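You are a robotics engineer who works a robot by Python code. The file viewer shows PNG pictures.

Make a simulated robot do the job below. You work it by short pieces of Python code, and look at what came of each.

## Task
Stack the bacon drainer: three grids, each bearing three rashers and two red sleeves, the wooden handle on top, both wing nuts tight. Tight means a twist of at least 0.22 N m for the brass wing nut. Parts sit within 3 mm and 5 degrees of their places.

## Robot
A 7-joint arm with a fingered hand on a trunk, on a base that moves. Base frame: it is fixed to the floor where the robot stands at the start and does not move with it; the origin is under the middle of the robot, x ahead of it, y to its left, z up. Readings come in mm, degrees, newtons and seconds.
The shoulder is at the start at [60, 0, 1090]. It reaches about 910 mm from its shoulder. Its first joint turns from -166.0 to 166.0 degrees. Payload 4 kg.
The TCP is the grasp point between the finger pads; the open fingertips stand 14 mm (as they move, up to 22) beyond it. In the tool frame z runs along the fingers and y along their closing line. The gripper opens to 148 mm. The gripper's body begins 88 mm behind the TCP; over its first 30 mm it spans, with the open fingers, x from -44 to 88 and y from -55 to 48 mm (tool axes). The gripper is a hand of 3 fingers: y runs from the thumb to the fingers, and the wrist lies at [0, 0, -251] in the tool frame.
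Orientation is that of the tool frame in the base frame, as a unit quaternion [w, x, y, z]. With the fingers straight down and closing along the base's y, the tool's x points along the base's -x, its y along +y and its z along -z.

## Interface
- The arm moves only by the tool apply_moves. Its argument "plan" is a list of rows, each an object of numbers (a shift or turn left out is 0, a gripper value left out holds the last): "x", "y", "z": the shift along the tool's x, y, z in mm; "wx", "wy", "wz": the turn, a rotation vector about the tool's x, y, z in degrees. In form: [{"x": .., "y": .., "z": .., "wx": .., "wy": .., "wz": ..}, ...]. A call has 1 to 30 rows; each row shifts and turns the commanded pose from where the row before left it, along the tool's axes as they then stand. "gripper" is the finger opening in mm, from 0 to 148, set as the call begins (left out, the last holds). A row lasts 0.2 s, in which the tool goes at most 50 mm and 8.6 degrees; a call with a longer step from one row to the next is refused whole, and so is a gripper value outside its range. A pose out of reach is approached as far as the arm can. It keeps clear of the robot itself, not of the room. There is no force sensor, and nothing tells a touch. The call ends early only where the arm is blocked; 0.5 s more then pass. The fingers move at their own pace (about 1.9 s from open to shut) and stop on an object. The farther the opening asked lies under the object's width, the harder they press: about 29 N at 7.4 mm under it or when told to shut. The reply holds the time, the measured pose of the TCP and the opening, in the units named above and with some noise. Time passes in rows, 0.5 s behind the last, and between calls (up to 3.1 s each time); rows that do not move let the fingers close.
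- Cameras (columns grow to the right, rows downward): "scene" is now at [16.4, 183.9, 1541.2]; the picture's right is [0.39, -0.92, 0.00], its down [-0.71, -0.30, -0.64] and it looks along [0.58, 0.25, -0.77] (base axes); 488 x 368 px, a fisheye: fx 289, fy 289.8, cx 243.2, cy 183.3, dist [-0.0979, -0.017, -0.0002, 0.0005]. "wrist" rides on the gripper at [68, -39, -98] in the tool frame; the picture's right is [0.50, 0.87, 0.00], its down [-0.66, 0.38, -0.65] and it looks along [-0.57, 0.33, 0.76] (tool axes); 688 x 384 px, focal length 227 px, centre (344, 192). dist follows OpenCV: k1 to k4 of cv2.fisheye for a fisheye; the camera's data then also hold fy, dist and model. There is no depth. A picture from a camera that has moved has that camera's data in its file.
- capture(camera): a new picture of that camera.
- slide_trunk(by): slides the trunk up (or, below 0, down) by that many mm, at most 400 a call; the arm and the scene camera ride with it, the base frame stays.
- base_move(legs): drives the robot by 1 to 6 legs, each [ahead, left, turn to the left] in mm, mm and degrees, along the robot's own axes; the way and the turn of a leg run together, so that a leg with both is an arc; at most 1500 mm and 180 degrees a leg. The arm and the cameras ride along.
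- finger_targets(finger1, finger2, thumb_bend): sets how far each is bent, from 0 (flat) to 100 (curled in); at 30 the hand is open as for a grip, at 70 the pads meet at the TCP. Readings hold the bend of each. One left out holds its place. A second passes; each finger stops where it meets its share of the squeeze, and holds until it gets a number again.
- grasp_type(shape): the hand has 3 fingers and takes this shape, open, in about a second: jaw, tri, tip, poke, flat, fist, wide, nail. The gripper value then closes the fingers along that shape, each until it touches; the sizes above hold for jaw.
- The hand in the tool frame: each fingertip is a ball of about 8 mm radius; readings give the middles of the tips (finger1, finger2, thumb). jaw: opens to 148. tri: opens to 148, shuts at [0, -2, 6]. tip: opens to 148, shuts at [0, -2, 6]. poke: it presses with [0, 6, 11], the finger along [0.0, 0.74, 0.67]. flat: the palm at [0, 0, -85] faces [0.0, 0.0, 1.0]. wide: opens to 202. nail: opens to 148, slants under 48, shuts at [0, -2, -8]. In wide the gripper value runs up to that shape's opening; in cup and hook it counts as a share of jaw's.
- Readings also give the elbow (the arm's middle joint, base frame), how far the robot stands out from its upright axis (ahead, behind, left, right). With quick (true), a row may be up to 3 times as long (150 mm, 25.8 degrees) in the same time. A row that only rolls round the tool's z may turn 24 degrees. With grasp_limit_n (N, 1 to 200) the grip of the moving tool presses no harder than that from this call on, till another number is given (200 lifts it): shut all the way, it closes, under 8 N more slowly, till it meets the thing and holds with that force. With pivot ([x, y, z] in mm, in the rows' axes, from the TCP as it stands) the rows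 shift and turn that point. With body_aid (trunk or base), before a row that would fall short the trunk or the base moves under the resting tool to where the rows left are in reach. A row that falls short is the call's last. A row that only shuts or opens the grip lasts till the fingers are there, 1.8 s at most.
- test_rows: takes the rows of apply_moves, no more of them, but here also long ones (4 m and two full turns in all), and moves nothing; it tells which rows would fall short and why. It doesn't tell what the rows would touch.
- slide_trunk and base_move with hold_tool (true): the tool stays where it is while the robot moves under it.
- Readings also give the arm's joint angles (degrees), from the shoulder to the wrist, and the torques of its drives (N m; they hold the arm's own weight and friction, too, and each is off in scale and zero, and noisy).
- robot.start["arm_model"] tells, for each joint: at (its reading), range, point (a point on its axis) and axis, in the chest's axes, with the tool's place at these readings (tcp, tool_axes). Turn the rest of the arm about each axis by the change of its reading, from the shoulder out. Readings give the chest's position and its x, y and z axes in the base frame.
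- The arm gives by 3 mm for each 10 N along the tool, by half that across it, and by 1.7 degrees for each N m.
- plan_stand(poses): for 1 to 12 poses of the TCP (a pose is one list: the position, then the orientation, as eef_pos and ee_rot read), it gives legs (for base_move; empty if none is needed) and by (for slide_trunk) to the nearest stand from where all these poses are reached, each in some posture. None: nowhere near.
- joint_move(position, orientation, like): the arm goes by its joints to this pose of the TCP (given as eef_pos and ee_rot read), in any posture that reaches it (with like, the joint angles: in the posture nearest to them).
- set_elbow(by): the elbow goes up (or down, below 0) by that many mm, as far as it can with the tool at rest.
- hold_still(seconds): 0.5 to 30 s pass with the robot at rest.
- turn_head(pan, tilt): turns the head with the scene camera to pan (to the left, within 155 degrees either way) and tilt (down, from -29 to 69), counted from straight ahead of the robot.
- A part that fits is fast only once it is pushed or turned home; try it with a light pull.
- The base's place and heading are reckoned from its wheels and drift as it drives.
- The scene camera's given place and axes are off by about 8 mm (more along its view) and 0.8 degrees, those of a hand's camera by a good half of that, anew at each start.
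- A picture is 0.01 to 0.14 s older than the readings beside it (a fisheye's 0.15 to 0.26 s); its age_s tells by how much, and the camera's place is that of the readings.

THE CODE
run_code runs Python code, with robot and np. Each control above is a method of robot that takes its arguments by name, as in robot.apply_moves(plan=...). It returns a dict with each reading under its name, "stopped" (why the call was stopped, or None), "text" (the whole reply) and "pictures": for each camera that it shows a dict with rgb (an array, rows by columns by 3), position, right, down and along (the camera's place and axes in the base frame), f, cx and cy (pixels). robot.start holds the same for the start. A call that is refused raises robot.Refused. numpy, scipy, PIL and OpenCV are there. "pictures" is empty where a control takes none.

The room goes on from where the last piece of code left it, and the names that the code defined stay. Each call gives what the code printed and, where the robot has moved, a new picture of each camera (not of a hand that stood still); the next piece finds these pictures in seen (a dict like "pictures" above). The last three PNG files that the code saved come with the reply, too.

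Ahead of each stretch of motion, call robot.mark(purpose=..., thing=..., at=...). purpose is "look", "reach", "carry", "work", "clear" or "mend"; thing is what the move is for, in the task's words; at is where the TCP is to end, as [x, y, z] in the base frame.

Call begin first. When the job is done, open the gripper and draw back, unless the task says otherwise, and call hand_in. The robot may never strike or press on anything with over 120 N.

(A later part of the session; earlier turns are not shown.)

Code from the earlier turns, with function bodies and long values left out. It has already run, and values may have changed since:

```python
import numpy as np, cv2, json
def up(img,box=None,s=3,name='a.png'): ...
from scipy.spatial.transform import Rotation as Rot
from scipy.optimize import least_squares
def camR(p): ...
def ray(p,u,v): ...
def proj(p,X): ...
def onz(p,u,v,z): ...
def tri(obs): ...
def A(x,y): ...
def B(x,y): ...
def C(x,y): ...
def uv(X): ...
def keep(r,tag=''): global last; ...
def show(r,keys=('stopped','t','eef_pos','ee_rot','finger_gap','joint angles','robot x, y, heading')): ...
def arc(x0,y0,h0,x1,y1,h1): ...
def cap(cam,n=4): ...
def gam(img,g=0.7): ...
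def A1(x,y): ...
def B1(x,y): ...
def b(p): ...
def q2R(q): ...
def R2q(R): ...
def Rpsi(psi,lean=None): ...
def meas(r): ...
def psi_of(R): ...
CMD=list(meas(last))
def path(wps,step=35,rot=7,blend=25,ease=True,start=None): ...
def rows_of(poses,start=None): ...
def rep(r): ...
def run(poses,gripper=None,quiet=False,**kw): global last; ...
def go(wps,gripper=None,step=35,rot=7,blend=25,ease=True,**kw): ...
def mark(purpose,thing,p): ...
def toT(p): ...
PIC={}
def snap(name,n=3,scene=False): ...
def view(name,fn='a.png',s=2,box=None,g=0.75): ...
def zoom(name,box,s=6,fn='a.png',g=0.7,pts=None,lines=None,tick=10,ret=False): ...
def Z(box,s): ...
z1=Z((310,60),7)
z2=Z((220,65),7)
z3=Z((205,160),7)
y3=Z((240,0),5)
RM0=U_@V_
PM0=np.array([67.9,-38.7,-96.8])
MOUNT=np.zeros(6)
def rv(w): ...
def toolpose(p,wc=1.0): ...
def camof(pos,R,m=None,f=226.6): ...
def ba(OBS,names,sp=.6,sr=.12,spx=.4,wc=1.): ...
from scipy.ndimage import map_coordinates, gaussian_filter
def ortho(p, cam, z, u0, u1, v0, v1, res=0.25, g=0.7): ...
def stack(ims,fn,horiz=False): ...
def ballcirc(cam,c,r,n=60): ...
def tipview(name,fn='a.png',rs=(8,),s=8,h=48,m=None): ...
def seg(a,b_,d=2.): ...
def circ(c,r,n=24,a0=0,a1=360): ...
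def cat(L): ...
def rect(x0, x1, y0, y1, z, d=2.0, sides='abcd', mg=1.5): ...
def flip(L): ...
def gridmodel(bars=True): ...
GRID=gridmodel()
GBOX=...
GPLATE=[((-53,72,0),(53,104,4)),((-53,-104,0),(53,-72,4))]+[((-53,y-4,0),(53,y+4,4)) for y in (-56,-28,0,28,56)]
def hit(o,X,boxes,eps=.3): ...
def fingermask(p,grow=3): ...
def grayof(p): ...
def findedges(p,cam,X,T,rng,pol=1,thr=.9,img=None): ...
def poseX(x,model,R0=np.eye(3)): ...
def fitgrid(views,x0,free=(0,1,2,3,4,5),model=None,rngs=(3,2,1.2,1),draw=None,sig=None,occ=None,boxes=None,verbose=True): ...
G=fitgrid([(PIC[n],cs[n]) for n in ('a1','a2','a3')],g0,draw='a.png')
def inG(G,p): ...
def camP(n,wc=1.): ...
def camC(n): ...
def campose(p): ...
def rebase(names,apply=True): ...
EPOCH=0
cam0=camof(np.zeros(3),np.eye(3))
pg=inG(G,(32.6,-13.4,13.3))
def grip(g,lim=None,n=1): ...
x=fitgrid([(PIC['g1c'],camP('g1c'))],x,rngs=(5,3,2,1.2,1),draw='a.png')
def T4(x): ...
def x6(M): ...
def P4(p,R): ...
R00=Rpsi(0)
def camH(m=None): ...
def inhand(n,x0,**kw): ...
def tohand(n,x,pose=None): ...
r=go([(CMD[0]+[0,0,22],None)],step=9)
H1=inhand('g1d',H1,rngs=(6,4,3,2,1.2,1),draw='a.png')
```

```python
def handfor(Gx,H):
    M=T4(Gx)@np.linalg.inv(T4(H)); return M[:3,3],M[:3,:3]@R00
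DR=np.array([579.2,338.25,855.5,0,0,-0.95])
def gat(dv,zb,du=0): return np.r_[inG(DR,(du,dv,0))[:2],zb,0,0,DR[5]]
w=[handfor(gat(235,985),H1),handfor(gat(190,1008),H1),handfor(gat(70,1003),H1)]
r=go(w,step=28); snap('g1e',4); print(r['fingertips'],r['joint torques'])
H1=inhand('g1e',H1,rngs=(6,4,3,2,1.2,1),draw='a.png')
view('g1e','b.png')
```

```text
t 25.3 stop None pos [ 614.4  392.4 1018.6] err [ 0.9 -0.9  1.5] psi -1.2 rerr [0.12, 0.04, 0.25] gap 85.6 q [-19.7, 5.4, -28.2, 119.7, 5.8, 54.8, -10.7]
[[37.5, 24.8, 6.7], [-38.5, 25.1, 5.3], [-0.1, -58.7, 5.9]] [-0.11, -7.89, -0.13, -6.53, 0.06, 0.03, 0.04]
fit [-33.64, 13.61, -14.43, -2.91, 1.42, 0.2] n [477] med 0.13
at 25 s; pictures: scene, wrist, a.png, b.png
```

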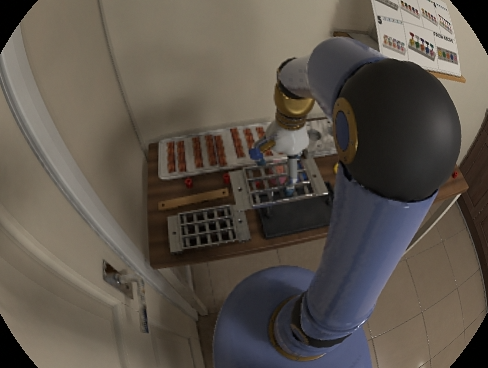

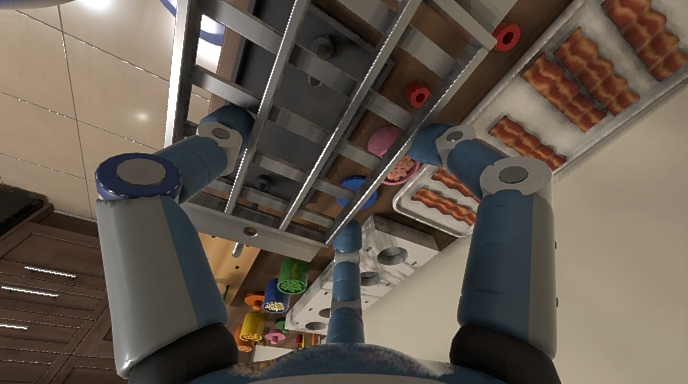

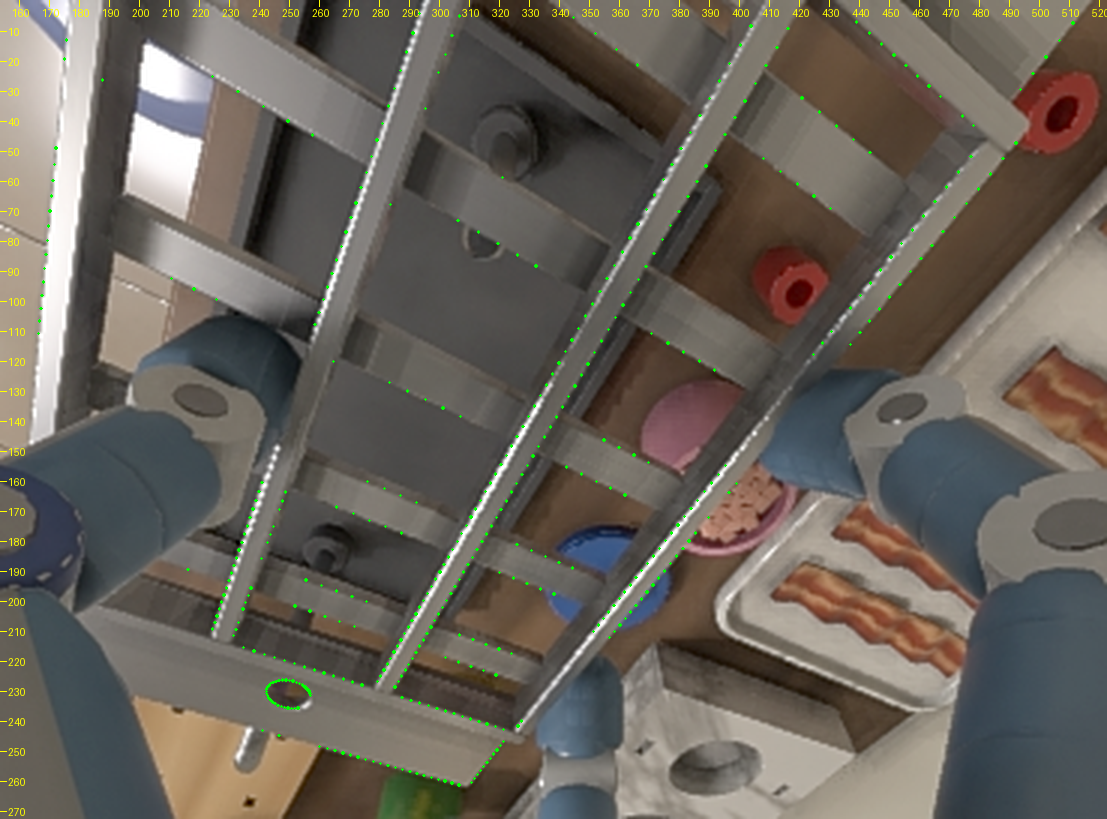

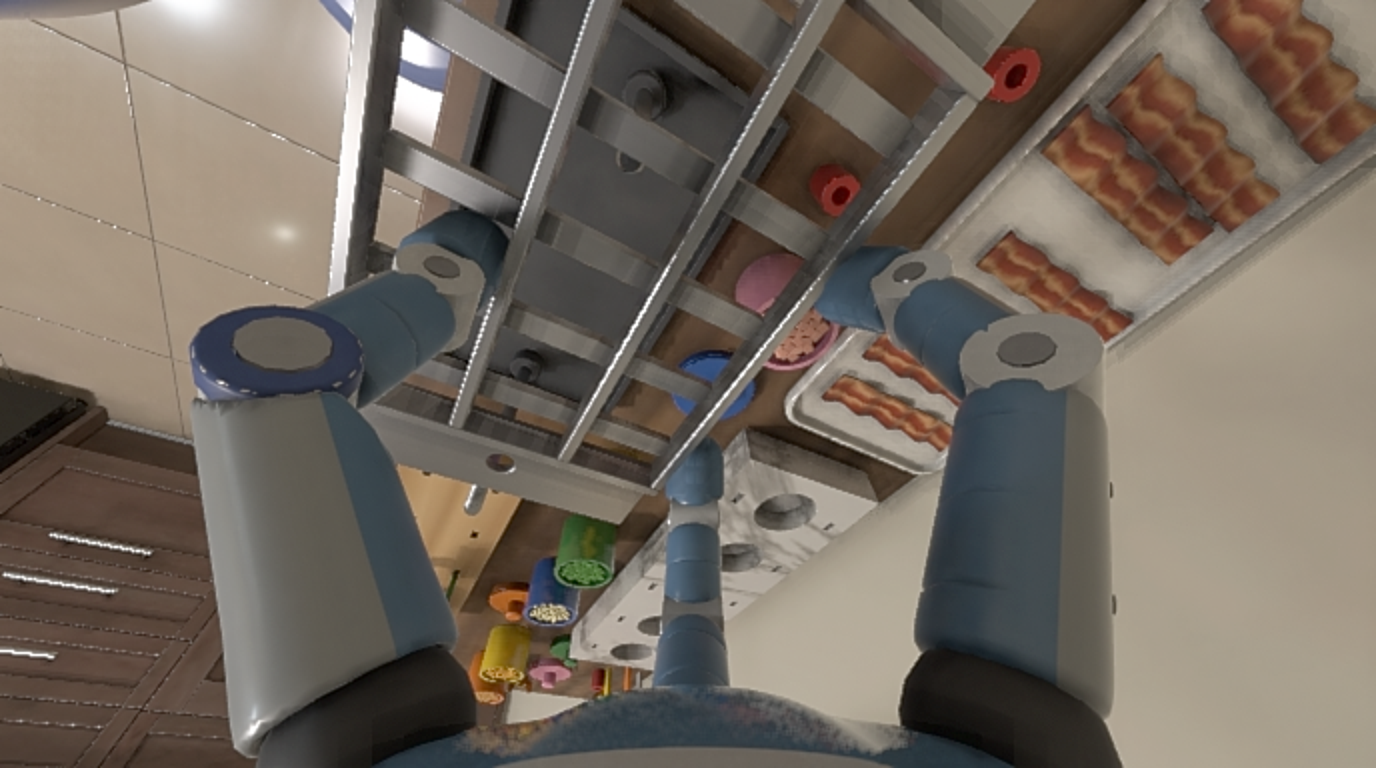

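```python
def colof(p):
    if 'col' not in p:
        c=p['rgb'].astype(float); c=np.minimum(c,np.percentile(c,98)*1.15)**.8; p['col']=[gaussian_filter(c[...,k],.5) for k in range(3)]
    grayof(p); return p['col']
def findc(p,cam,X,T,rng,pol=0,thr=1.0):
    C=colof(p); q=proj(cam,X); t=proj(cam,X+.2*T)-q; t/=np.linalg.norm(t,axis=1)[:,None]+1e-12; n=np.c_[t[:,1],-t[:,0]]
    H,W=C[0].shape; ok=(q[:,0]>3)&(q[:,0]<W-4)&(q[:,1]>3)&(q[:,1]<H-4)&(((X-cam['position'])@cam['along'])>10)
    qi=np.clip(np.round(np.nan_to_num(q)).astype(int),0,[W-1,H-1]); ok&=~p['mask'][qi[:,1],qi[:,0]]
    ss=np.arange(-rng-.5,rng+.51,.125); ds=[]
    for g in C:
        prof=0
        for k in (-.7,0,.7):
            S=q[:,None]+ss[None,:,None]*n[:,None]+k*t[:,None]; prof=prof+map_coordinates(g,[S[...,1],S[...,0]],order=1,mode='nearest')/3
        ds.append(gaussian_filter(prof[:,8:]-prof[:,:-8],(0,2.5)))
    ds=np.array(ds); d=np.sqrt((ds**2).mean(0)); pol=np.broadcast_to(pol,(len(X),))[:,None]; d=np.where(pol==0,d,ds.mean(0)*pol); sc=ss[4:-4]
    j=d.argmax(1); mx=d.max(1); ok&=(j>0)&(j<len(sc)-1)&(mx>thr)
    return ok,q+sc[j][:,None]*n,n,mx
def silh(c,r,z0,z1,o,d=2.):
    c=np.array([c[0],c[1],0.]); e=c-o; e[2]=0; L=np.linalg.norm(e); e/=L; n=np.array([-e[1],e[0],0]); k=min(r/L,.9); s=np.sqrt(1-k*k); up_=np.array([0,0,1.])
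    N=max(2,int((z1-z0)/d)); zz=(z0+(np.arange(N)+.5)*(z1-z0)/N)[:,None]
    return [(c+r*(s*n-k*e)+zz*up_,np.tile(-up_,(N,1))),(c+r*(-s*n-k*e)+zz*up_,np.tile(up_,(N,1)))]
def xf(L,c,yaw):
    X,T=cat(L); R=rv([0,0,yaw]); return X@R.T+c,T@R.T
ZT=855.5
def f_rim(x,o):   # u,v,z,yaw, half u, half v, wall, height
    return xf(rect(-64.5,64.5,-111,111,0,4)+flip(rect(-60.5,60.5,-107,107,0,4)),np.zeros(3),0) if x is None else _rim(x)
_RO=cat(rect(-64.5,64.5,-111,111,0,4));_RI=cat(flip(rect(-60.5,60.5,-107,107,0,4)))
def _rim(x):
    a=_RO[0]*[x[4]/64.5,x[5]/111,0]+[0,0,x[7]]; c=_RI[0]*[(x[4]-x[6])/60.5,(x[5]-x[6])/107,0]+[0,0,x[7]]
    return xf([(a,_RO[1]),(c,_RI[1])],x[:3],x[3])
def rodxy(x,s): return x[:3]+rv([0,0,x[3]])@np.array([0,s*x[8],0])
def f_drainer(x,o):   # + rod half span, rod r, rod top, boss r, boss top
    L=[_rim(x)]; pol=[0*L[0][0][:,0]]; kind=[0*L[0][0][:,0]]
    for s in (1,-1):
        c=rodxy(x,s); S=silh(c,x[9],0,1,o,1/44.); S=[(np.c_[a[:,:2],x[2]+x[12]+4+a[:,2]*(x[10]-x[12]-5)],t) for a,t in S]
        e=c-o; a=np.degrees(np.arctan2(e[1],e[0]))
        S+=[circ(c+[0,0,x[10]],x[9],14,a-85,a+85),circ(c+[0,0,x[12]],x[11],16,a+50,a+310)]
        L+=S
    return cat(L)
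def f_ring(x,o): return cat([circ(x[:3],x[3],28),circ(x[:3],x[4],14)])
def f_lid(x,o):
    e=x[:3]-o; a=np.degrees(np.arctan2(e[1],e[0])); return circ(x[:3],x[3],40,a-100,a+100)
def f_cup(x,o): return circ(x[:3],x[3],50)
_RU=cat(rect(-1,1,-1,1,0,.04,mg=.02))
def f_rect(x,o): return xf([(_RU[0]*[x[4],x[5],0],_RU[1])],x[:3],x[3])
cA={n:camP(n) for n in PIC if 'cmd' in PIC[n]}
print(tri([(cA['a1'],*z1(868,1022)),(cA['a2'],*z2(1103,1072))]))
print(tri([(cA['a3'],*z3(492,1175)),(cA['g1e'],292.3,286),(cA['a1'],273,232)]))
print('s2',tri([(cA['a3'],*y3(862,1030)),(cA['g1e'],507.8,37.5),(cA['a2'],469.3,171.8)]))
for nm,o in [('wood near-left',[('a1',288,138),('a2',208.5,199.5)]),('wood far-left',[('a1',306.5,185.5),('a2',253.5,233),('a3',255,297.5)]),('marble near-left',[('a1',372.8,217),('a2',341.5,238),('g1e',371.5,214.5)]),('marble far-left',[('a1',384,263.5),('a2',378,277),('g1e',438,251)])]:
    print(nm,tri([(cA[n],u,v) for n,u,v in o]))
stack([ortho(PIC[n],cA[n],876,480,960,-280,480,.6) for n in ('a1',)],'a.png')
```

```text
(array([698.6, 367.8, 905.8]), [0.4, 0.4])
(array([687.8,  72.5, 908. ]), [1.0, 0.9, 0.7])
s2 (array([721.8, 512.2, 881. ]), [0.3, 1.2, 1.1])
wood near-left (array([520.4, 175.3, 890.6]), [1.9, 1.9])
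wood far-left (array([610.1, 168.8, 893.7]), [1.2, 0.6, 0.6])
marble near-left (array([745.4, 258.2, 865. ]), [0.7, 1.0, 0.5])
marble far-left (array([875.4, 257.9, 893.7]), [0.9, 1.0, 1.1])
at 25 s; pictures: a.png
```

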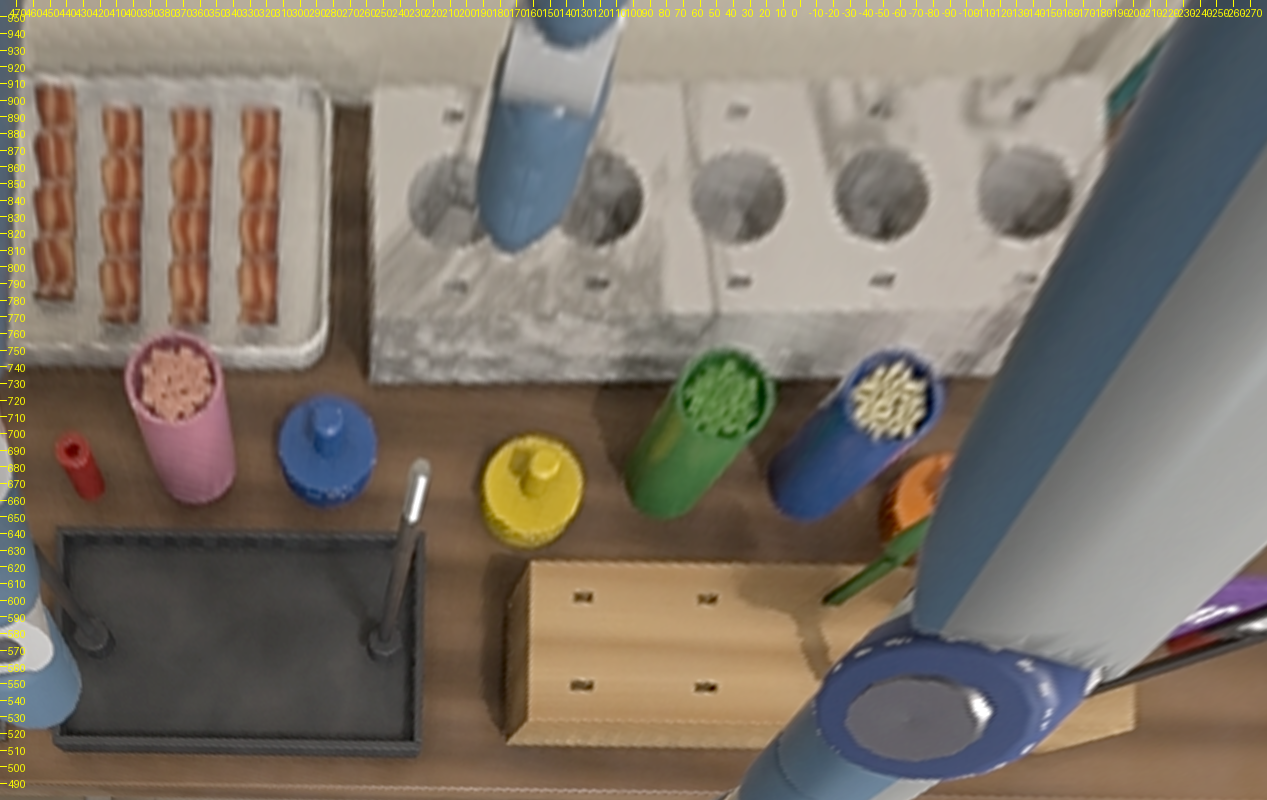

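```python
FE={}
def addf(name,fun,x,sig,views=None): FE[name]=dict(fun=fun,x=np.array(x,float),x0=np.array(x,float),sig=np.array(sig,float),views=views)
addf('drainer',f_drainer,[579.2,338.2,855.5,-.95,64.5,111,4,18,88,4,129.7,10,20],[3,3,2,1,1,1,.5,1.5,.05,.3,1.5,1,1.5])
for n,c in [('s1',(729.8,621.5)),('s2',(721.8,512.2)),('s3',(686.4,435.1))]: addf(n,f_ring,[*c,879.5,10.5,5],[3,3,2,1,.5])
addf('blue',f_lid,[701,284.3,867,28],[3,3,4,3]);addf('yel',f_lid,[675.6,157.1,867,28],[3,3,4,3])
addf('pink',f_cup,[698.6,367.8,906,25],[3,3,3,3]);addf('green',f_cup,[687.8,72.5,906,25],[3,3,3,3])
addf('wood',f_rect,[565.5,-4,892,-.5,44.5,171],[4,10,4,1.5,4,10]);addf('marble',f_rect,[815.5,47,894,-.5,64,209],[4,10,4,1.5,4,10])
for i,v in enumerate((207.3,127,47.8,-32.5)): addf('mh%d'%i,f_cup,[815.5,v,894,26],[4,4,4,2])
def f_handle(x,o): return xf([(_RU[0]*[x[4],x[5],0],_RU[1]),circ((0,88,0),x[6],20),circ((0,-88,0),x[6],20)],x[:3],x[3])
addf('handle',f_handle,[677.6,617.6,863.4,1.0,12,102,5],[2,2,2,1,1,1,.5])
def f_grid(x,o):
    X,T=poseX(np.r_[x[:3],0,0,x[3]],GRID); h=hit(rv([0,0,x[3]]).T@(o-x[:3]),GRID[0]+[0,0,.05],GBOX); return X,T,~h,1
addf('grid1',f_grid,[*G[:3],G[5]],[2,2,2,1],views=['a1','a2','a3','g1a','g1b'])
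PIC['g1c']['held']=[('grid',inhand('g1c',[-34.53,13.59,-13.08,-.27,.16,-.04],verbose=False))]
PIC['g1d']['held']=[('grid',np.array([-33.81,13.63,-13.82,-1.95,1.28,0.49]))];PIC['g1e']['held']=[('grid',H1.copy())]
BOXES={'grid':GBOX+GPLATE}
STATIC=[]    # (T4, boxes, applies(view name))
def occluded(n,cam,pose,X,fname=None):
    p=PIC[n]; h=np.zeros(len(X),bool); L=[]
    for kind,H in p.get('held',[]): L.append((P4(pose[0],pose[1]@R00.T)@T4(H),BOXES[kind],1.2))
    for nm,M,bx in p.get('static',[]):
        if nm!=fname: L.append((M,bx,.8))
    for M,bx,g in L:
        Mi=np.linalg.inv(M); bb=[(np.array(a)-g,np.array(c)+g) for a,c in bx]
        h|=hit(Mi[:3,:3]@cam['position']+Mi[:3,3],X@Mi[:3,:3].T+Mi[:3,3],bb)
    return h
VD={}   # per-view correction
def viewpose(n,d=None):
    if 'prior' not in PIC[n]: PIC[n]['prior']=toolpose(PIC[n],.7)
    p,R=PIC[n]['prior']; d=VD.get(n,np.zeros(6)) if d is None else d; return p+d[:3],rv(d[3:])@R
def vcam(n): return camof(*viewpose(n))
def adjust(views,feats=None,freef=None,mount=False,rngs=(3,2,1.3,1.),sp=.45,sr=.08,spx=.9,verbose=True,freev=None):
    global MOUNT
    feats=list(FE) if feats is None else feats; freef=feats if freef is None else freef; freev=views if freev is None else freev
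    for rng in rngs:
        D=[]
        for n in views:
            pose=viewpose(n);cam=camof(*pose)
            for k in feats:
                f=FE[k]
                if f['views'] is not None and n not in f['views']: continue
                o=f['fun'](f['x'],cam['position']); X,T=o[:2]; ok,e,nn,mx=findc(PIC[n],cam,X,T,rng,o[3] if len(o)>3 else 0)
                if len(o)>2: ok&=o[2]
                if ok.sum()>3: ok&=~occluded(n,cam,pose,X,k)
                if ok.sum()>3: D.append((n,k,ok,e[ok],nn[ok],min(1,np.sqrt(150/ok.sum()))))
        idx={};x=[];c=0
        def add(key,v):
            nonlocal c; idx[key]=slice(c,c+len(v));x.append(v);c+=len(v)
        if mount: add('M',MOUNT)
        for n in freev: add(('v',n),VD.get(n,np.zeros(6)))
        for k in freef: add(('f',k),FE[k]['x'])
        x=np.concatenate(x)
        def blk(d,x):
            n,k,ok,e,nn,w=d; m=x[idx['M']] if mount else MOUNT
            cam=camof(*viewpose(n,x[idx[('v',n)]] if ('v',n) in idx else None),m); fx=x[idx[('f',k)]] if ('f',k) in idx else FE[k]['x']
            return ((proj(cam,FE[k]['fun'](fx,cam['position'])[0][ok])-e)*nn).sum(1)
        x0=np.zeros(c);sg=np.ones(c)
        if mount: sg[idx['M']]=[2.5]*3+[.4]*3
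        for n in freev: sg[idx[('v',n)]]=PIC[n].get('sig',[sp]*3+[sr]*3)
        for k in freef: x0[idx[('f',k)]]=FE[k]['x0'];sg[idx[('f',k)]]=FE[k]['sig']
        for it in range(3):
            Hs=np.diag(1/sg**2);g=(x-x0)/sg**2; rs=[]
            for d in D:
                r=blk(d,x); rs.append(r); ii=np.concatenate([np.arange(c)[idx[key]] for key in ('M',('v',d[0]),('f',d[1])) if key in idx]+[np.zeros(0,int)]); J=[]
                if len(ii)==0: continue
                for i in ii:
                    y=x.copy();y[i]+=1e-3;J.append((blk(d,y)-r)/1e-3)
                J=np.array(J).T; w=(d[5]/spx)**2/(1+(r/(.3*max(rng,1)))**2); Hs[np.ix_(ii,ii)]+=J.T@(J*w[:,None]); g[ii]+=J.T@(w*r)
            x=x-np.linalg.solve(Hs,g)
        if mount: MOUNT=x[idx['M']]
        for n in freev: VD[n]=x[idx[('v',n)]]
        for k in freef: FE[k]['x']=x[idx[('f',k)]]
    sd=np.sqrt(np.diag(np.linalg.inv(Hs))); global LASTD; LASTD=D
    if verbose:
        if mount: print('mount',np.round(MOUNT,2).tolist(),'sd',np.round(sd[:6],2).tolist())
        for n in freev: print(n,np.round(VD[n],2).tolist(),'sd',np.round(sd[idx[('v',n)]][:3],2).tolist(),'vs cmd',viewpose(n)[0]-PIC[n]['cmd'][0],np.round(np.degrees(Rot.from_matrix(viewpose(n)[1]@PIC[n]['cmd'][1].T).as_rotvec()),2).tolist(),'n',sum(d[2].sum() for d in D if d[0]==n))
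        for k in freef:
            rr=[r for d,r in zip(D,rs) if d[1]==k]
            print(k,np.round(FE[k]['x'],2).tolist(),'med %.2f'%np.median(abs(np.concatenate(rr))) if rr else 'unseen')
def drawv(n,fn='a.png',box=(120,0,600,340),s=3,g=.65):
    cam=vcam(n); q=np.vstack([proj(cam,FE[d[1]]['fun'](FE[d[1]]['x'],cam['position'])[0][d[2]]) for d in LASTD if d[0]==n]); zoom(n,box,s,fn,g=g,pts=q,tick=20)
for n in ('a1','a2','a3','g1a','g1b','g1d'): PIC[n]['static']=[('grid1',T4(np.r_[G[:2],856,0,0,G[5]]),[((-53,-104,0),(53,104,26 if n!='g1d' else 15))])]
import time;t0=time.time()
VW=['a1','a2','a3','g1a','g1b','g1e']
adjust(VW,mount=True,rngs=(4,3,2,1.3,1.));print(time.time()-t0)
drawv('a1','a.png');drawv('a2','b.png');drawv('g1e','c.png')
```

```text
mount [0.04, -0.7, 0.49, -0.18, 0.19, 0.08] sd [0.71, 0.78, 0.77, 0.07, 0.06, 0.11]
a1 [-0.01, -0.08, 0.13, -0.02, -0.04, -0.04] sd [0.36, 0.36, 0.33] vs cmd [ 0.2 -0.1  0.1] [0.04, -0.13, -0.07] n 1606
a2 [-0.54, -0.05, 0.08, -0.05, 0.01, 0.02] sd [0.25, 0.26, 0.27] vs cmd [-0.5  0.9 -0.2] [-0.07, 0.07, 0.09] n 1748
a3 [0.15, -0.08, -0.1, 0.01, 0.01, -0.04] sd [0.26, 0.24, 0.26] vs cmd [ 0.  -0.5 -0.6] [0.06, 0.08, -0.12] n 1637
g1a [-0.12, 0.15, -0.26, 0.04, 0.01, -0.0] sd [0.24, 0.24, 0.25] vs cmd [-0.3 -0.3  0.5] [-0.03, -0.03, 0.03] n 1004
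g1b [0.18, 0.04, 0.02, 0.03, 0.0, -0.0] sd [0.24, 0.24, 0.24] vs cmd [ 0.2 -0.4 -0. ] [-0.14, -0.1, -0.13] n 852
g1e [0.34, -0.23, 0.11, 0.01, -0.03, 0.07] sd [0.33, 0.28, 0.29] vs cmd [ 0.8 -1.   1.4] [0.1, 0.03, 0.22] n 452
drainer [578.33, 338.42, 855.72, -1.23, 60.97, 111.53, 0.34, 18.2, 88.0, 4.0, 129.37, 9.88, 20.26] med 0.15
s1 [730.87, 622.55, 879.83, 10.46, 4.93] med 0.13
s2 [722.27, 512.13, 879.66, 10.07, 4.42] med 0.21
s3 [686.59, 435.22, 879.95, 10.04, 4.48] med 0.13
blue [701.93, 283.57, 867.05, 29.77] med 0.12
yel [675.39, 157.29, 867.61, 29.72] med 0.11
pink [699.82, 367.52, 905.98, 22.66] med 0.12
green [688.87, 71.27, 906.05, 23.48] med 0.23
wood [562.27, -2.28, 891.72, -0.96, 45.4, 172.36] med 0.01
marble [813.35, 52.51, 893.8, 0.37, 64.97, 205.66] med 0.11
mh0 [813.06, 212.11, 893.13, 26.42] med 0.12
mh1 [814.98, 131.41, 892.49, 26.02] med 0.13
mh2 [814.57, 52.34, 892.91, 26.35] med 0.12
mh3 [815.23, -28.35, 892.96, 26.19] med 0.11
handle [678.02, 617.52, 863.69, 1.22, 13.08, 102.07, 4.57] med 0.12
grid1 [577.21, 590.91, 879.96, -0.75] med 0.13
10.515042543411255
at 25 s; pictures: a.png, b.png, c.png
```

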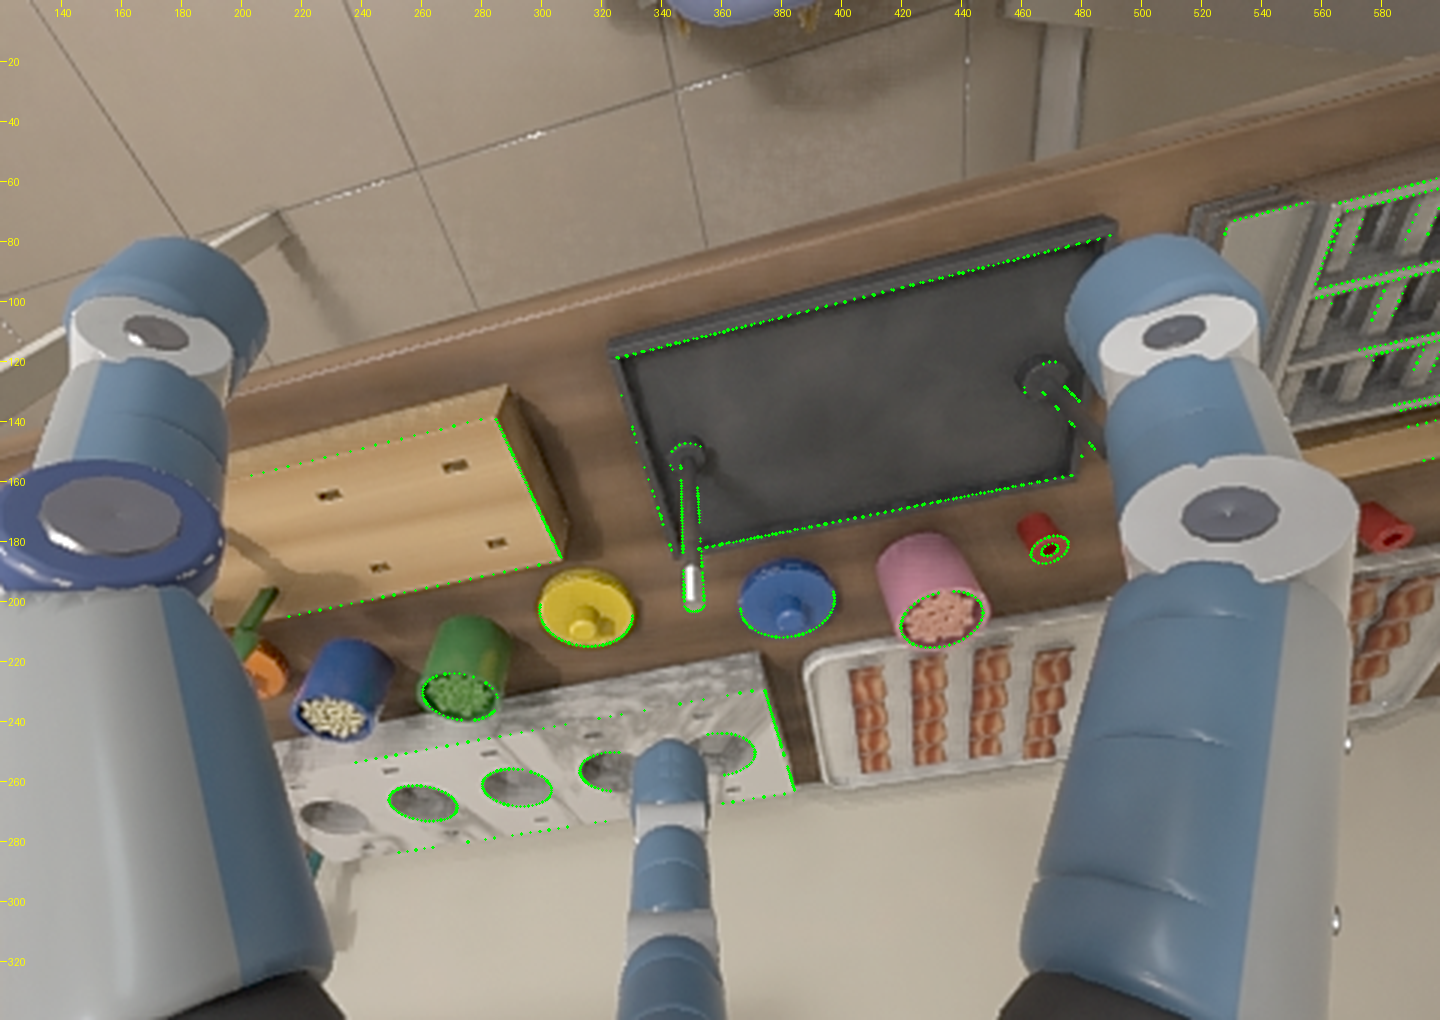

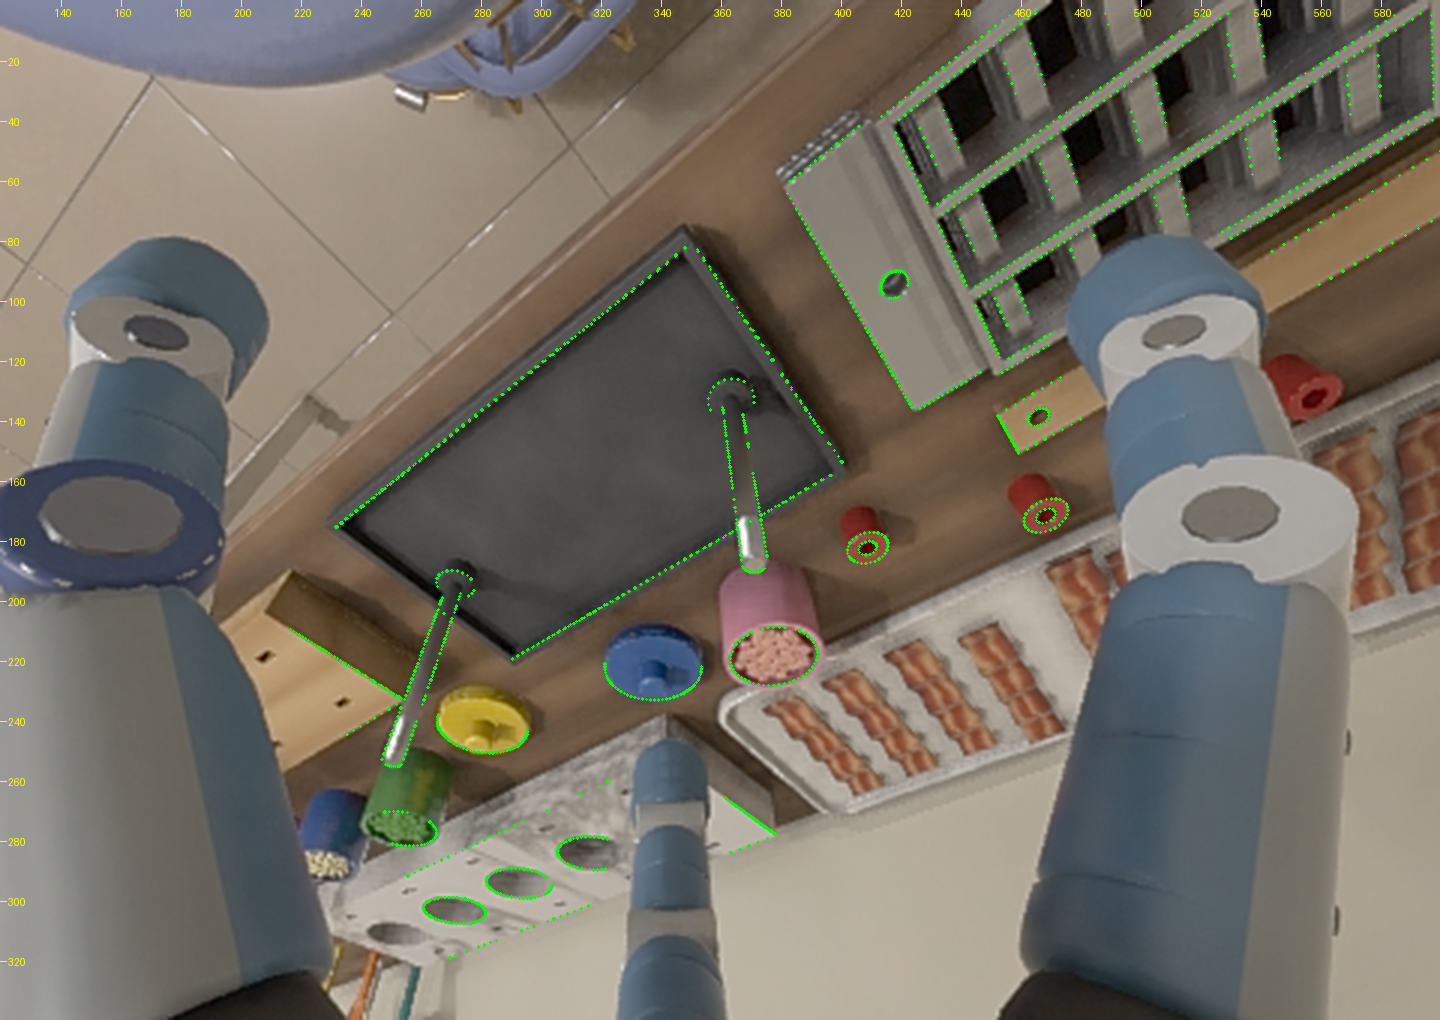

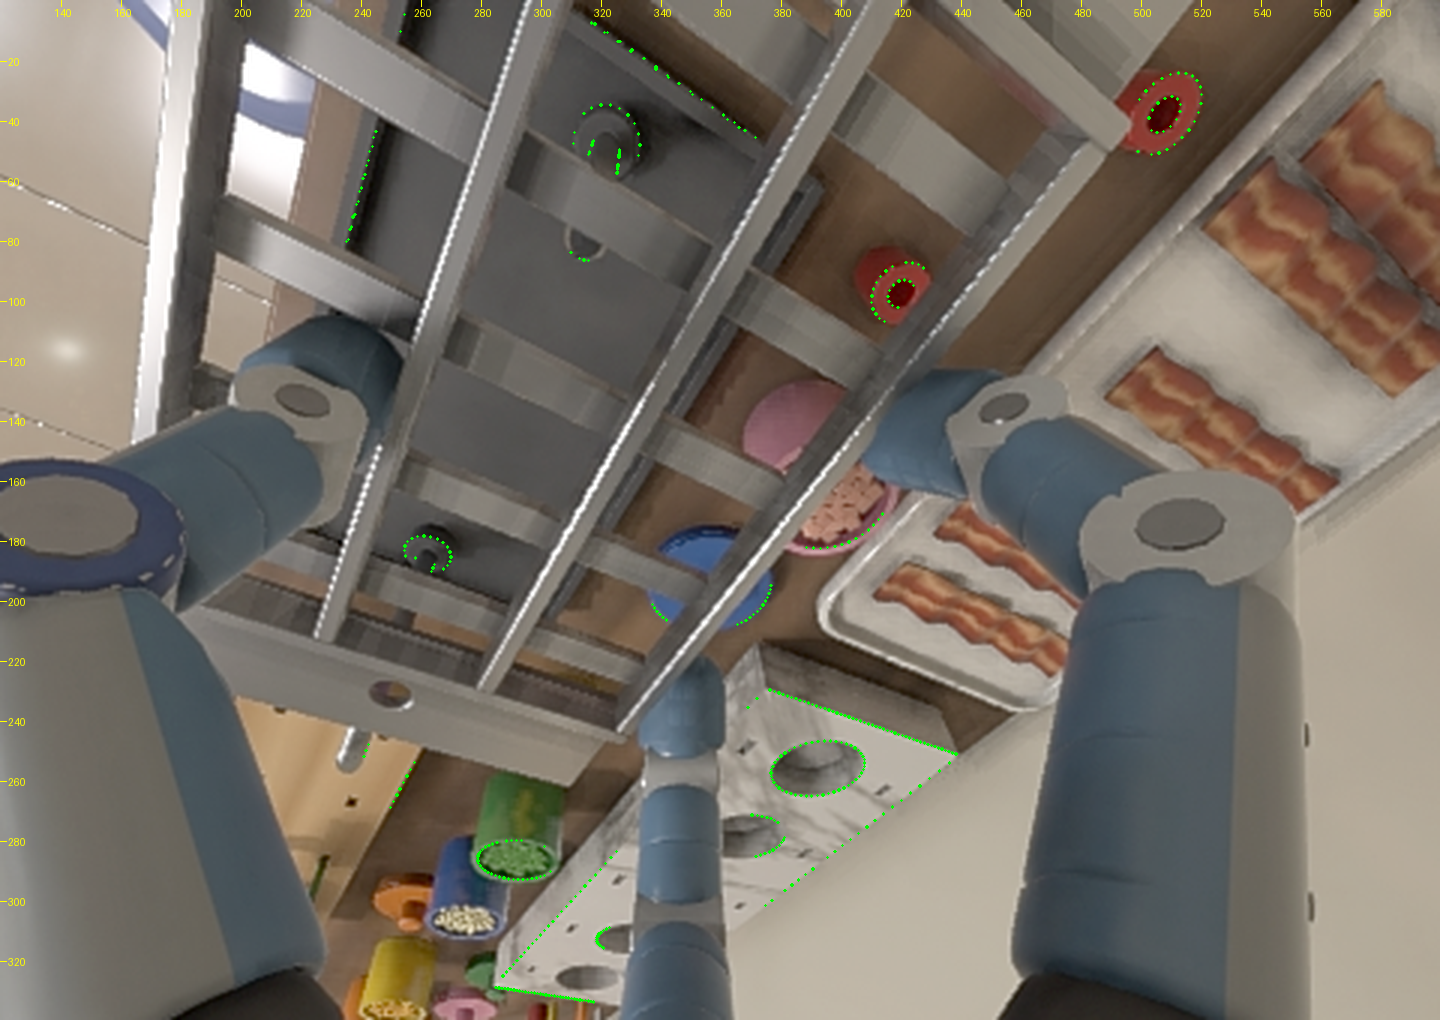

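```python
del FE['drainer']
def f_rod(x,o):   # u,v,top,r,boss r,boss top
    c=np.array([x[0],x[1],0.]); S=silh(c,x[3],0,1,o,1/44.); S=[(np.c_[a[:,:2],x[5]+4+a[:,2]*(x[2]-x[5]-5)],t) for a,t in S]
    e=c-o; a=np.degrees(np.arctan2(e[1],e[0]))
    return cat(S+[circ(c+[0,0,x[2]],x[3],20,a-85,a+85),circ(c+[0,0,x[5]],x[4],16,a+70,a+290)])
addf('rodL',f_rod,[580.7,426.2,985.3,4,10,875.7],[2,2,2,.4,1,1.5]);addf('rodR',f_rod,[577.4,250.3,985.3,4,10,875.7],[2,2,2,.4,1,1.5])
def f_rimin(x,o):
    X,T=xf([(_RI[0]*[x[4]/60.5,x[5]/107,0],_RI[1])],x[:3],x[3]); return X,T,np.ones(len(X),bool),1
addf('rim',f_rimin,[579,338.3,873.7,-1.1,61,108],[2,2,2,1,2,2])
for k in FE: 
    if k not in('rodL','rodR','rim'): FE[k]['x0']=FE[k]['x'].copy()
FE['marble']['x0'][3]=FE['marble']['x'][3]=-.4
for k in ('pink','green'): del FE[k]
def fingermask(p,grow=2):
    cam=camof(np.zeros(3),np.eye(3)); M=np.zeros((384,688),np.uint8)
    for t in p['tips']:
        e=np.array([t[0],t[1],0.]);rr=np.linalg.norm(e);e/=rr
        J3=e*np.interp(rr,[8,36,67,82],[26,44,67,77])+[0,0,t[2]-np.interp(rr,[8,36,67,82],[14,20,21,21])]
        J2=e*np.interp(rr,[8,36,58,67,82],[46,58,67,68,65])+[0,0,np.interp(rr,[8,36,67,82],[-37,-45,-48,-47])]; J1=e*36+[0,0,-84]
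        for a,c,ra,rc in ((t,J3,10.5,12),(J3,J2,11.5,13),(J2,J1,13.5,14)):
            for s in np.linspace(0,1,10): cv2.fillConvexPoly(M,np.round(ballcirc(cam,a+(c-a)*s,ra+(rc-ra)*s,24)).astype(np.int32),1)
    M[338:]=1
    return cv2.dilate(M,np.ones((2*grow+1,2*grow+1),np.uint8))>0
for n in PIC:
    if 'tips' in PIC[n]: grayof(PIC[n]); PIC[n]['mask']=fingermask(PIC[n])
adjust(VW,mount=True,rngs=(2,1.5,1.2,1.))
a,c=FE['rodL']['x'],FE['rodR']['x'];print(np.linalg.norm(a[:2]-c[:2]),np.degrees(np.arctan2(c[0]-a[0],a[1]-c[1])))
im=PIC['g1e']['rgb'].copy(); im[PIC['g1e']['mask']]//=2; up(gam(im),None,2,'a.png')
H1=inhand('g1e',H1); 
stack([ortho(PIC['g1e'],camH(),H1[2]+4+88*np.sin(np.radians(2.9)),H1[0]-15,H1[0]+15,H1[1]-103,H1[1]-73,.05),ortho(PIC['g1a'],vcam('g1a'),884,561,591,488,518,.05),ortho(PIC['g1e'],vcam('g1e'),879.7,707,737,497,527,.05)],'b.png',True)
drawv('g1e','c.png',(200,20,380,280),5)
```

```text
mount [0.2, -0.33, 0.26, -0.14, 0.24, 0.12] sd [0.68, 0.73, 0.64, 0.07, 0.06, 0.11]
a1 [0.15, -0.08, 0.11, -0.0, -0.04, -0.03] sd [0.36, 0.35, 0.34] vs cmd [ 0.4 -0.1  0.1] [0.05, -0.13, -0.06] n 1502
a2 [-0.46, -0.1, 0.13, -0.05, 0.0, 0.02] sd [0.24, 0.25, 0.25] vs cmd [-0.4  0.8 -0.1] [-0.07, 0.07, 0.09] n 1617
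a3 [0.21, -0.07, -0.09, 0.0, 0.01, -0.04] sd [0.25, 0.24, 0.26] vs cmd [ 0.1 -0.5 -0.6] [0.05, 0.09, -0.12] n 1516
g1a [-0.16, 0.17, -0.25, 0.04, 0.01, -0.0] sd [0.24, 0.24, 0.25] vs cmd [-0.3 -0.3  0.5] [-0.03, -0.03, 0.02] n 919
g1b [0.12, 0.09, 0.04, 0.03, 0.0, -0.01] sd [0.24, 0.24, 0.24] vs cmd [ 0.1 -0.4  0. ] [-0.15, -0.1, -0.13] n 815
g1e [0.23, -0.12, 0.05, 0.01, -0.03, 0.06] sd [0.32, 0.27, 0.29] vs cmd [ 0.7 -0.9  1.3] [0.11, 0.03, 0.21] n 405
s1 [731.31, 622.33, 879.67, 10.24, 4.93] med 0.10
s2 [722.32, 512.38, 879.8, 10.07, 4.33] med 0.13
s3 [686.62, 435.5, 880.03, 10.02, 4.34] med 0.13
blue [701.89, 283.8, 866.93, 29.81] med 0.12
yel [675.29, 157.53, 867.36, 29.81] med 0.11
wood [561.84, -2.03, 891.94, -1.06, 45.32, 172.56] med 0.00
marble [813.03, 53.31, 893.61, 0.32, 64.92, 205.08] med 0.12
mh0 [812.48, 212.77, 893.32, 26.27] med 0.11
mh1 [814.44, 132.12, 892.6, 26.14] med 0.11
mh2 [813.93, 52.96, 893.03, 26.31] med 0.12
mh3 [814.55, -27.6, 893.01, 26.13] med 0.11
handle [678.26, 617.77, 863.79, 1.14, 13.08, 102.08, 4.53] med 0.12
grid1 [577.42, 591.2, 880.13, -0.81] med 0.13
rodL [580.57, 426.35, 984.85, 3.94, 9.87, 875.73] med 0.22
rodR [576.75, 250.39, 984.92, 4.07, 10.07, 875.81] med 0.24
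rim [578.22, 338.36, 874.09, -1.27, 60.7, 106.9] med 0.12
175.99492290925136 -1.2443451245991068
fit [-33.8, 14.23, -14.92, -2.68, 1.28, 0.08] n [483] med 0.13
at 25 s; pictures: a.png, b.png, c.png
```

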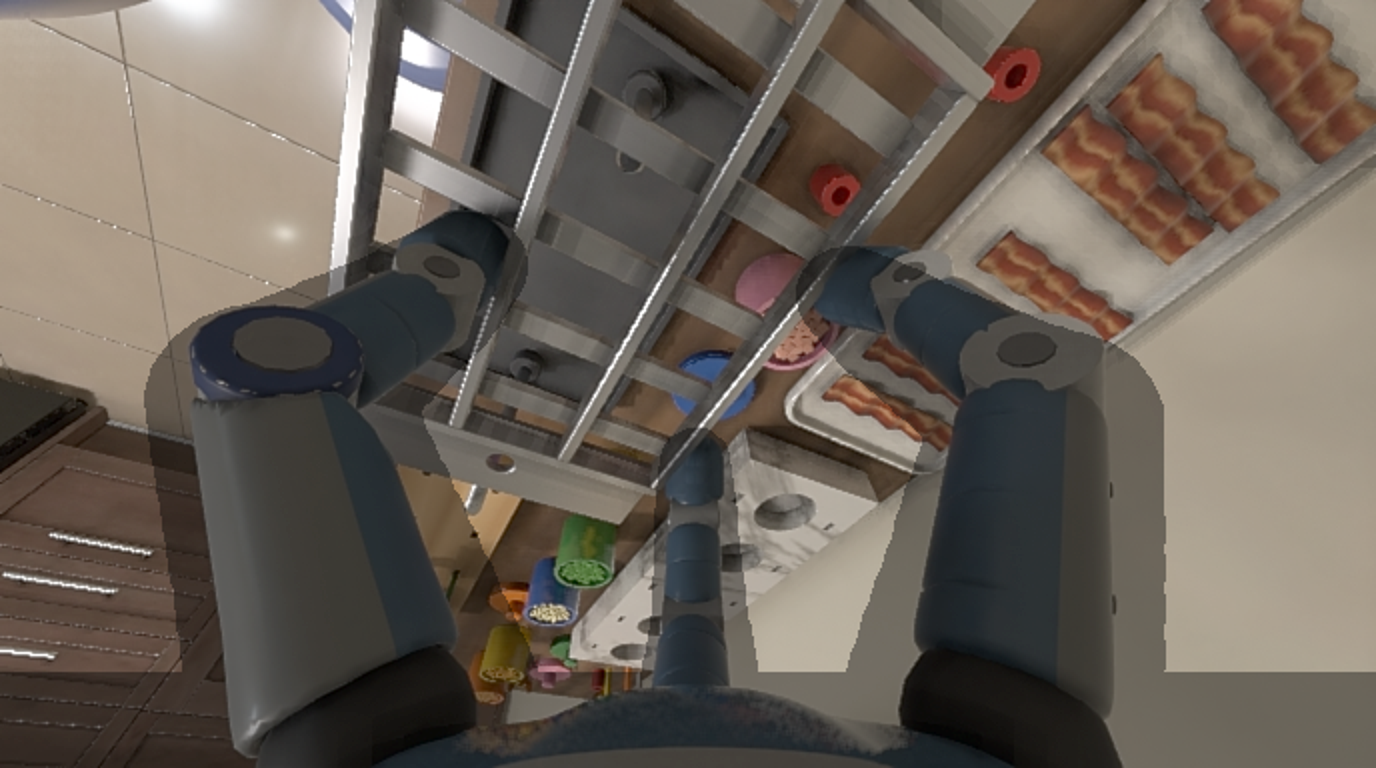

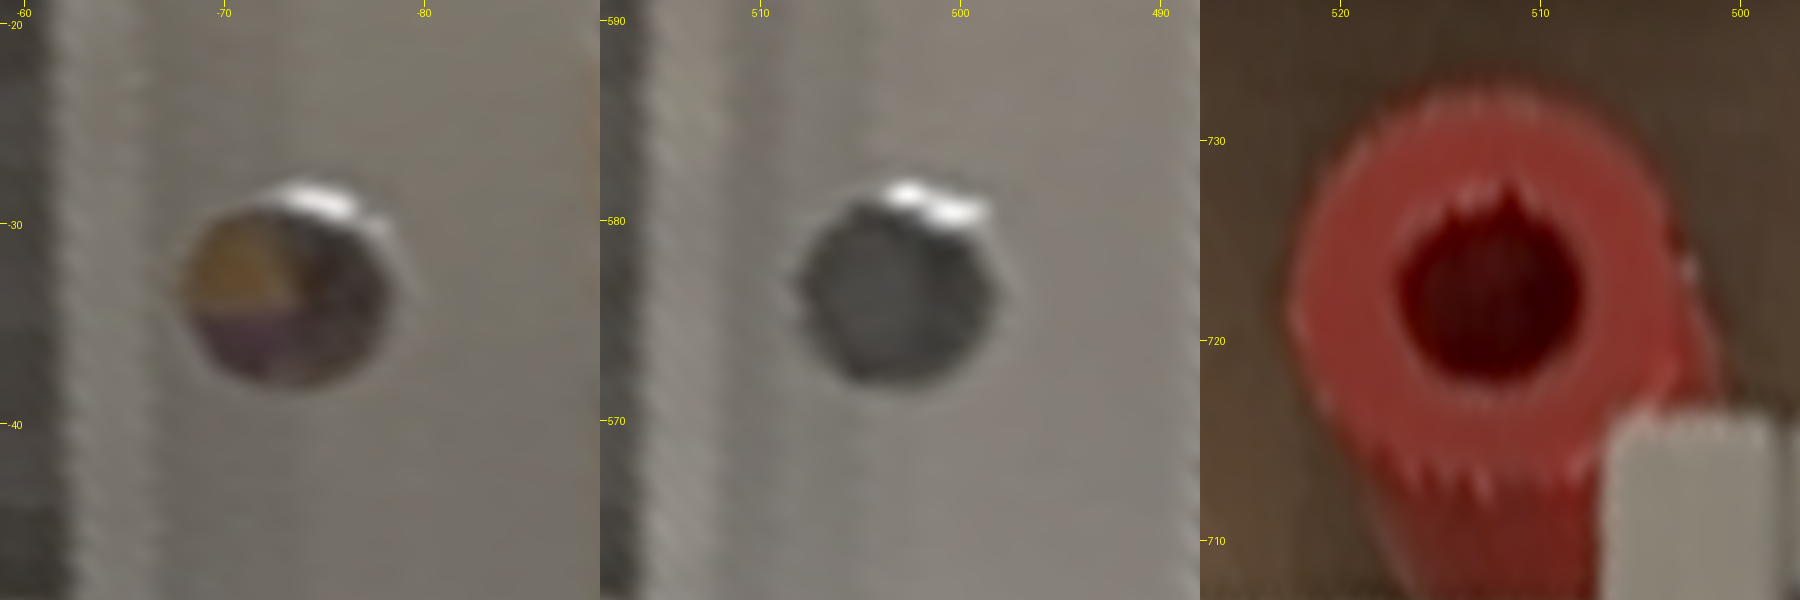

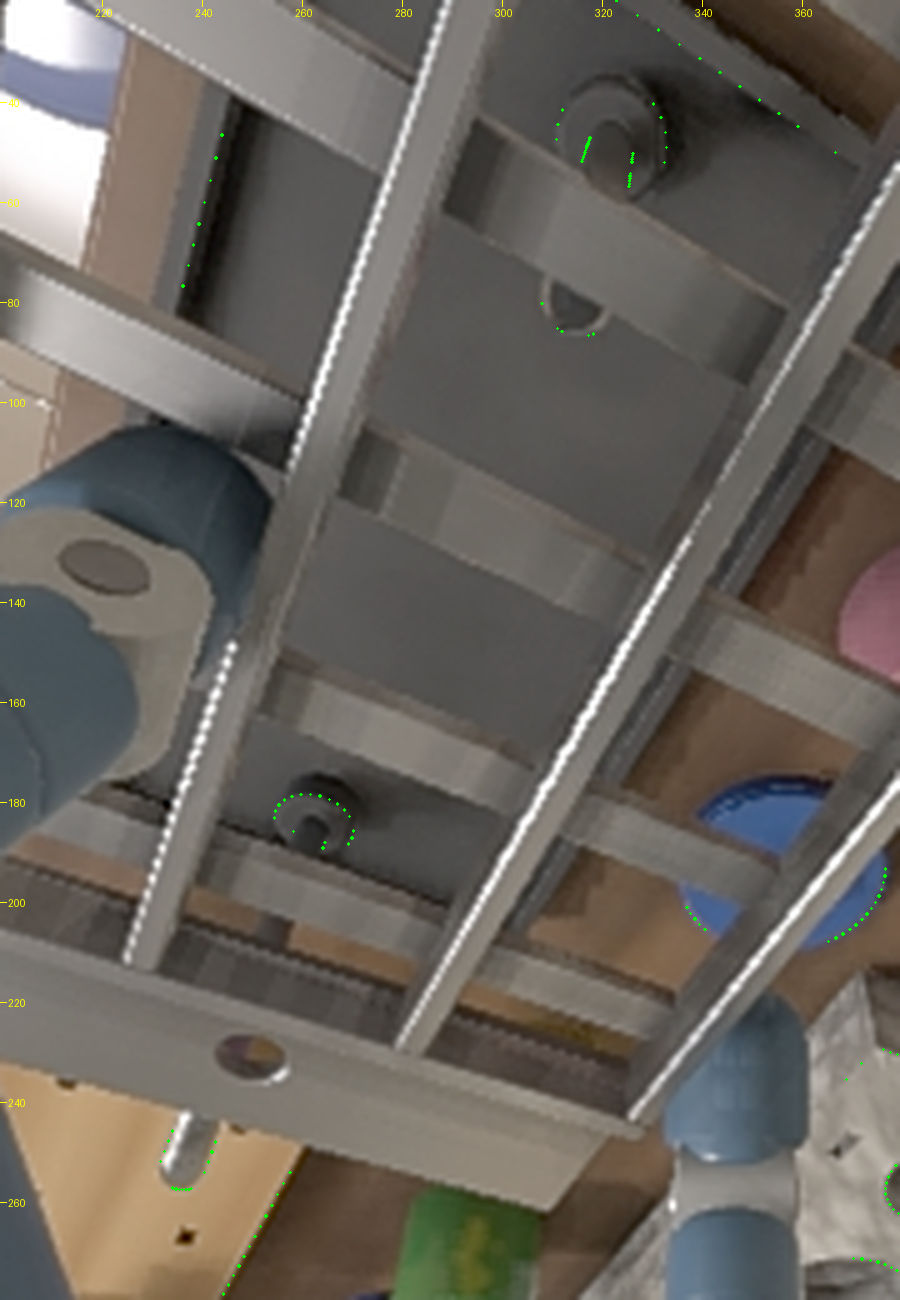

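```python
del FE['grid1']
def drainer():
    a,c=FE['rodL']['x'],FE['rodR']['x']; return np.r_[(a[:2]+c[:2])/2,ZT+.3,0,0,np.degrees(np.arctan2(c[0]-a[0],a[1]-c[1]))]
DR=drainer();print(DR)
def held_world(n,H): 
    p,R=viewpose(n); return P4(p,R@R00.T)@T4(H)
def holes(n,H):
    M=held_world(n,H); 
    for k,s in (('rodL',88),('rodR',-88)):
        h=M@[0,s,0,1]; print(k,'hole-rod',np.round(h[:3]-FE[k]['x'][:3],2).tolist())
    print('world',np.round(x6(M),2).tolist()); return M
def corr_for(n,H,Gx):
    # commanded pose that takes the held thing from where it is seen to Gx
    D=T4(Gx)@np.linalg.inv(held_world(n,H)); c,C=PIC[n]['cmd']; return D[:3,:3]@c+D[:3,3],D[:3,:3]@C
def look_held(n,H,draw=None,rngs=(5,3,2,1.2,1),**kw):
    snap(n,4); H=inhand(n,H,rngs=rngs,draw=draw); PIC[n]['held']=[('grid',H.copy())]; PIC[n].update(kw)
    adjust([n],freef=[],rngs=(2,1.3,1)); holes(n,H); return H
w=handfor(gat(0,991),H1)
r=go([w],step=22); print(r['fingertips'])
H1=look_held('g1f',H1); drawv('g1f','a.png')
```

```text
[578.7 338.4 855.8   0.    0.   -1.2]
t 26.7 stop None pos [ 613.5  322.5 1008.6] err [ 1.7 -0.2  2.6] psi -1.2 rerr [-0.23, -0.11, 0.14] gap 85.7 q [-10.8, 9.3, -32.0, 117.8, 9.7, 54.2, -25.6]
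[[37.5, 24.8, 6.7], [-38.5, 25.1, 5.3], [-0.1, -58.7, 5.9]]
fit [-33.77, 14.21, -15.05, -2.71, 1.16, 0.09] n [449] med 0.13
g1f [0.57, -0.15, 0.15, -0.03, -0.08, 0.07] sd [0.19, 0.26, 0.3] vs cmd [ 1.9 -0.7  2. ] [-0.12, -0.12, 0.16] n 317
rodL hole-rod [1.69, -0.87, 7.64]
rodR hole-rod [2.18, -0.89, 8.06]
world [580.59, 337.49, 992.73, -0.16, -0.24, -1.08]
at 27 s; pictures: scene, wrist, a.png
```

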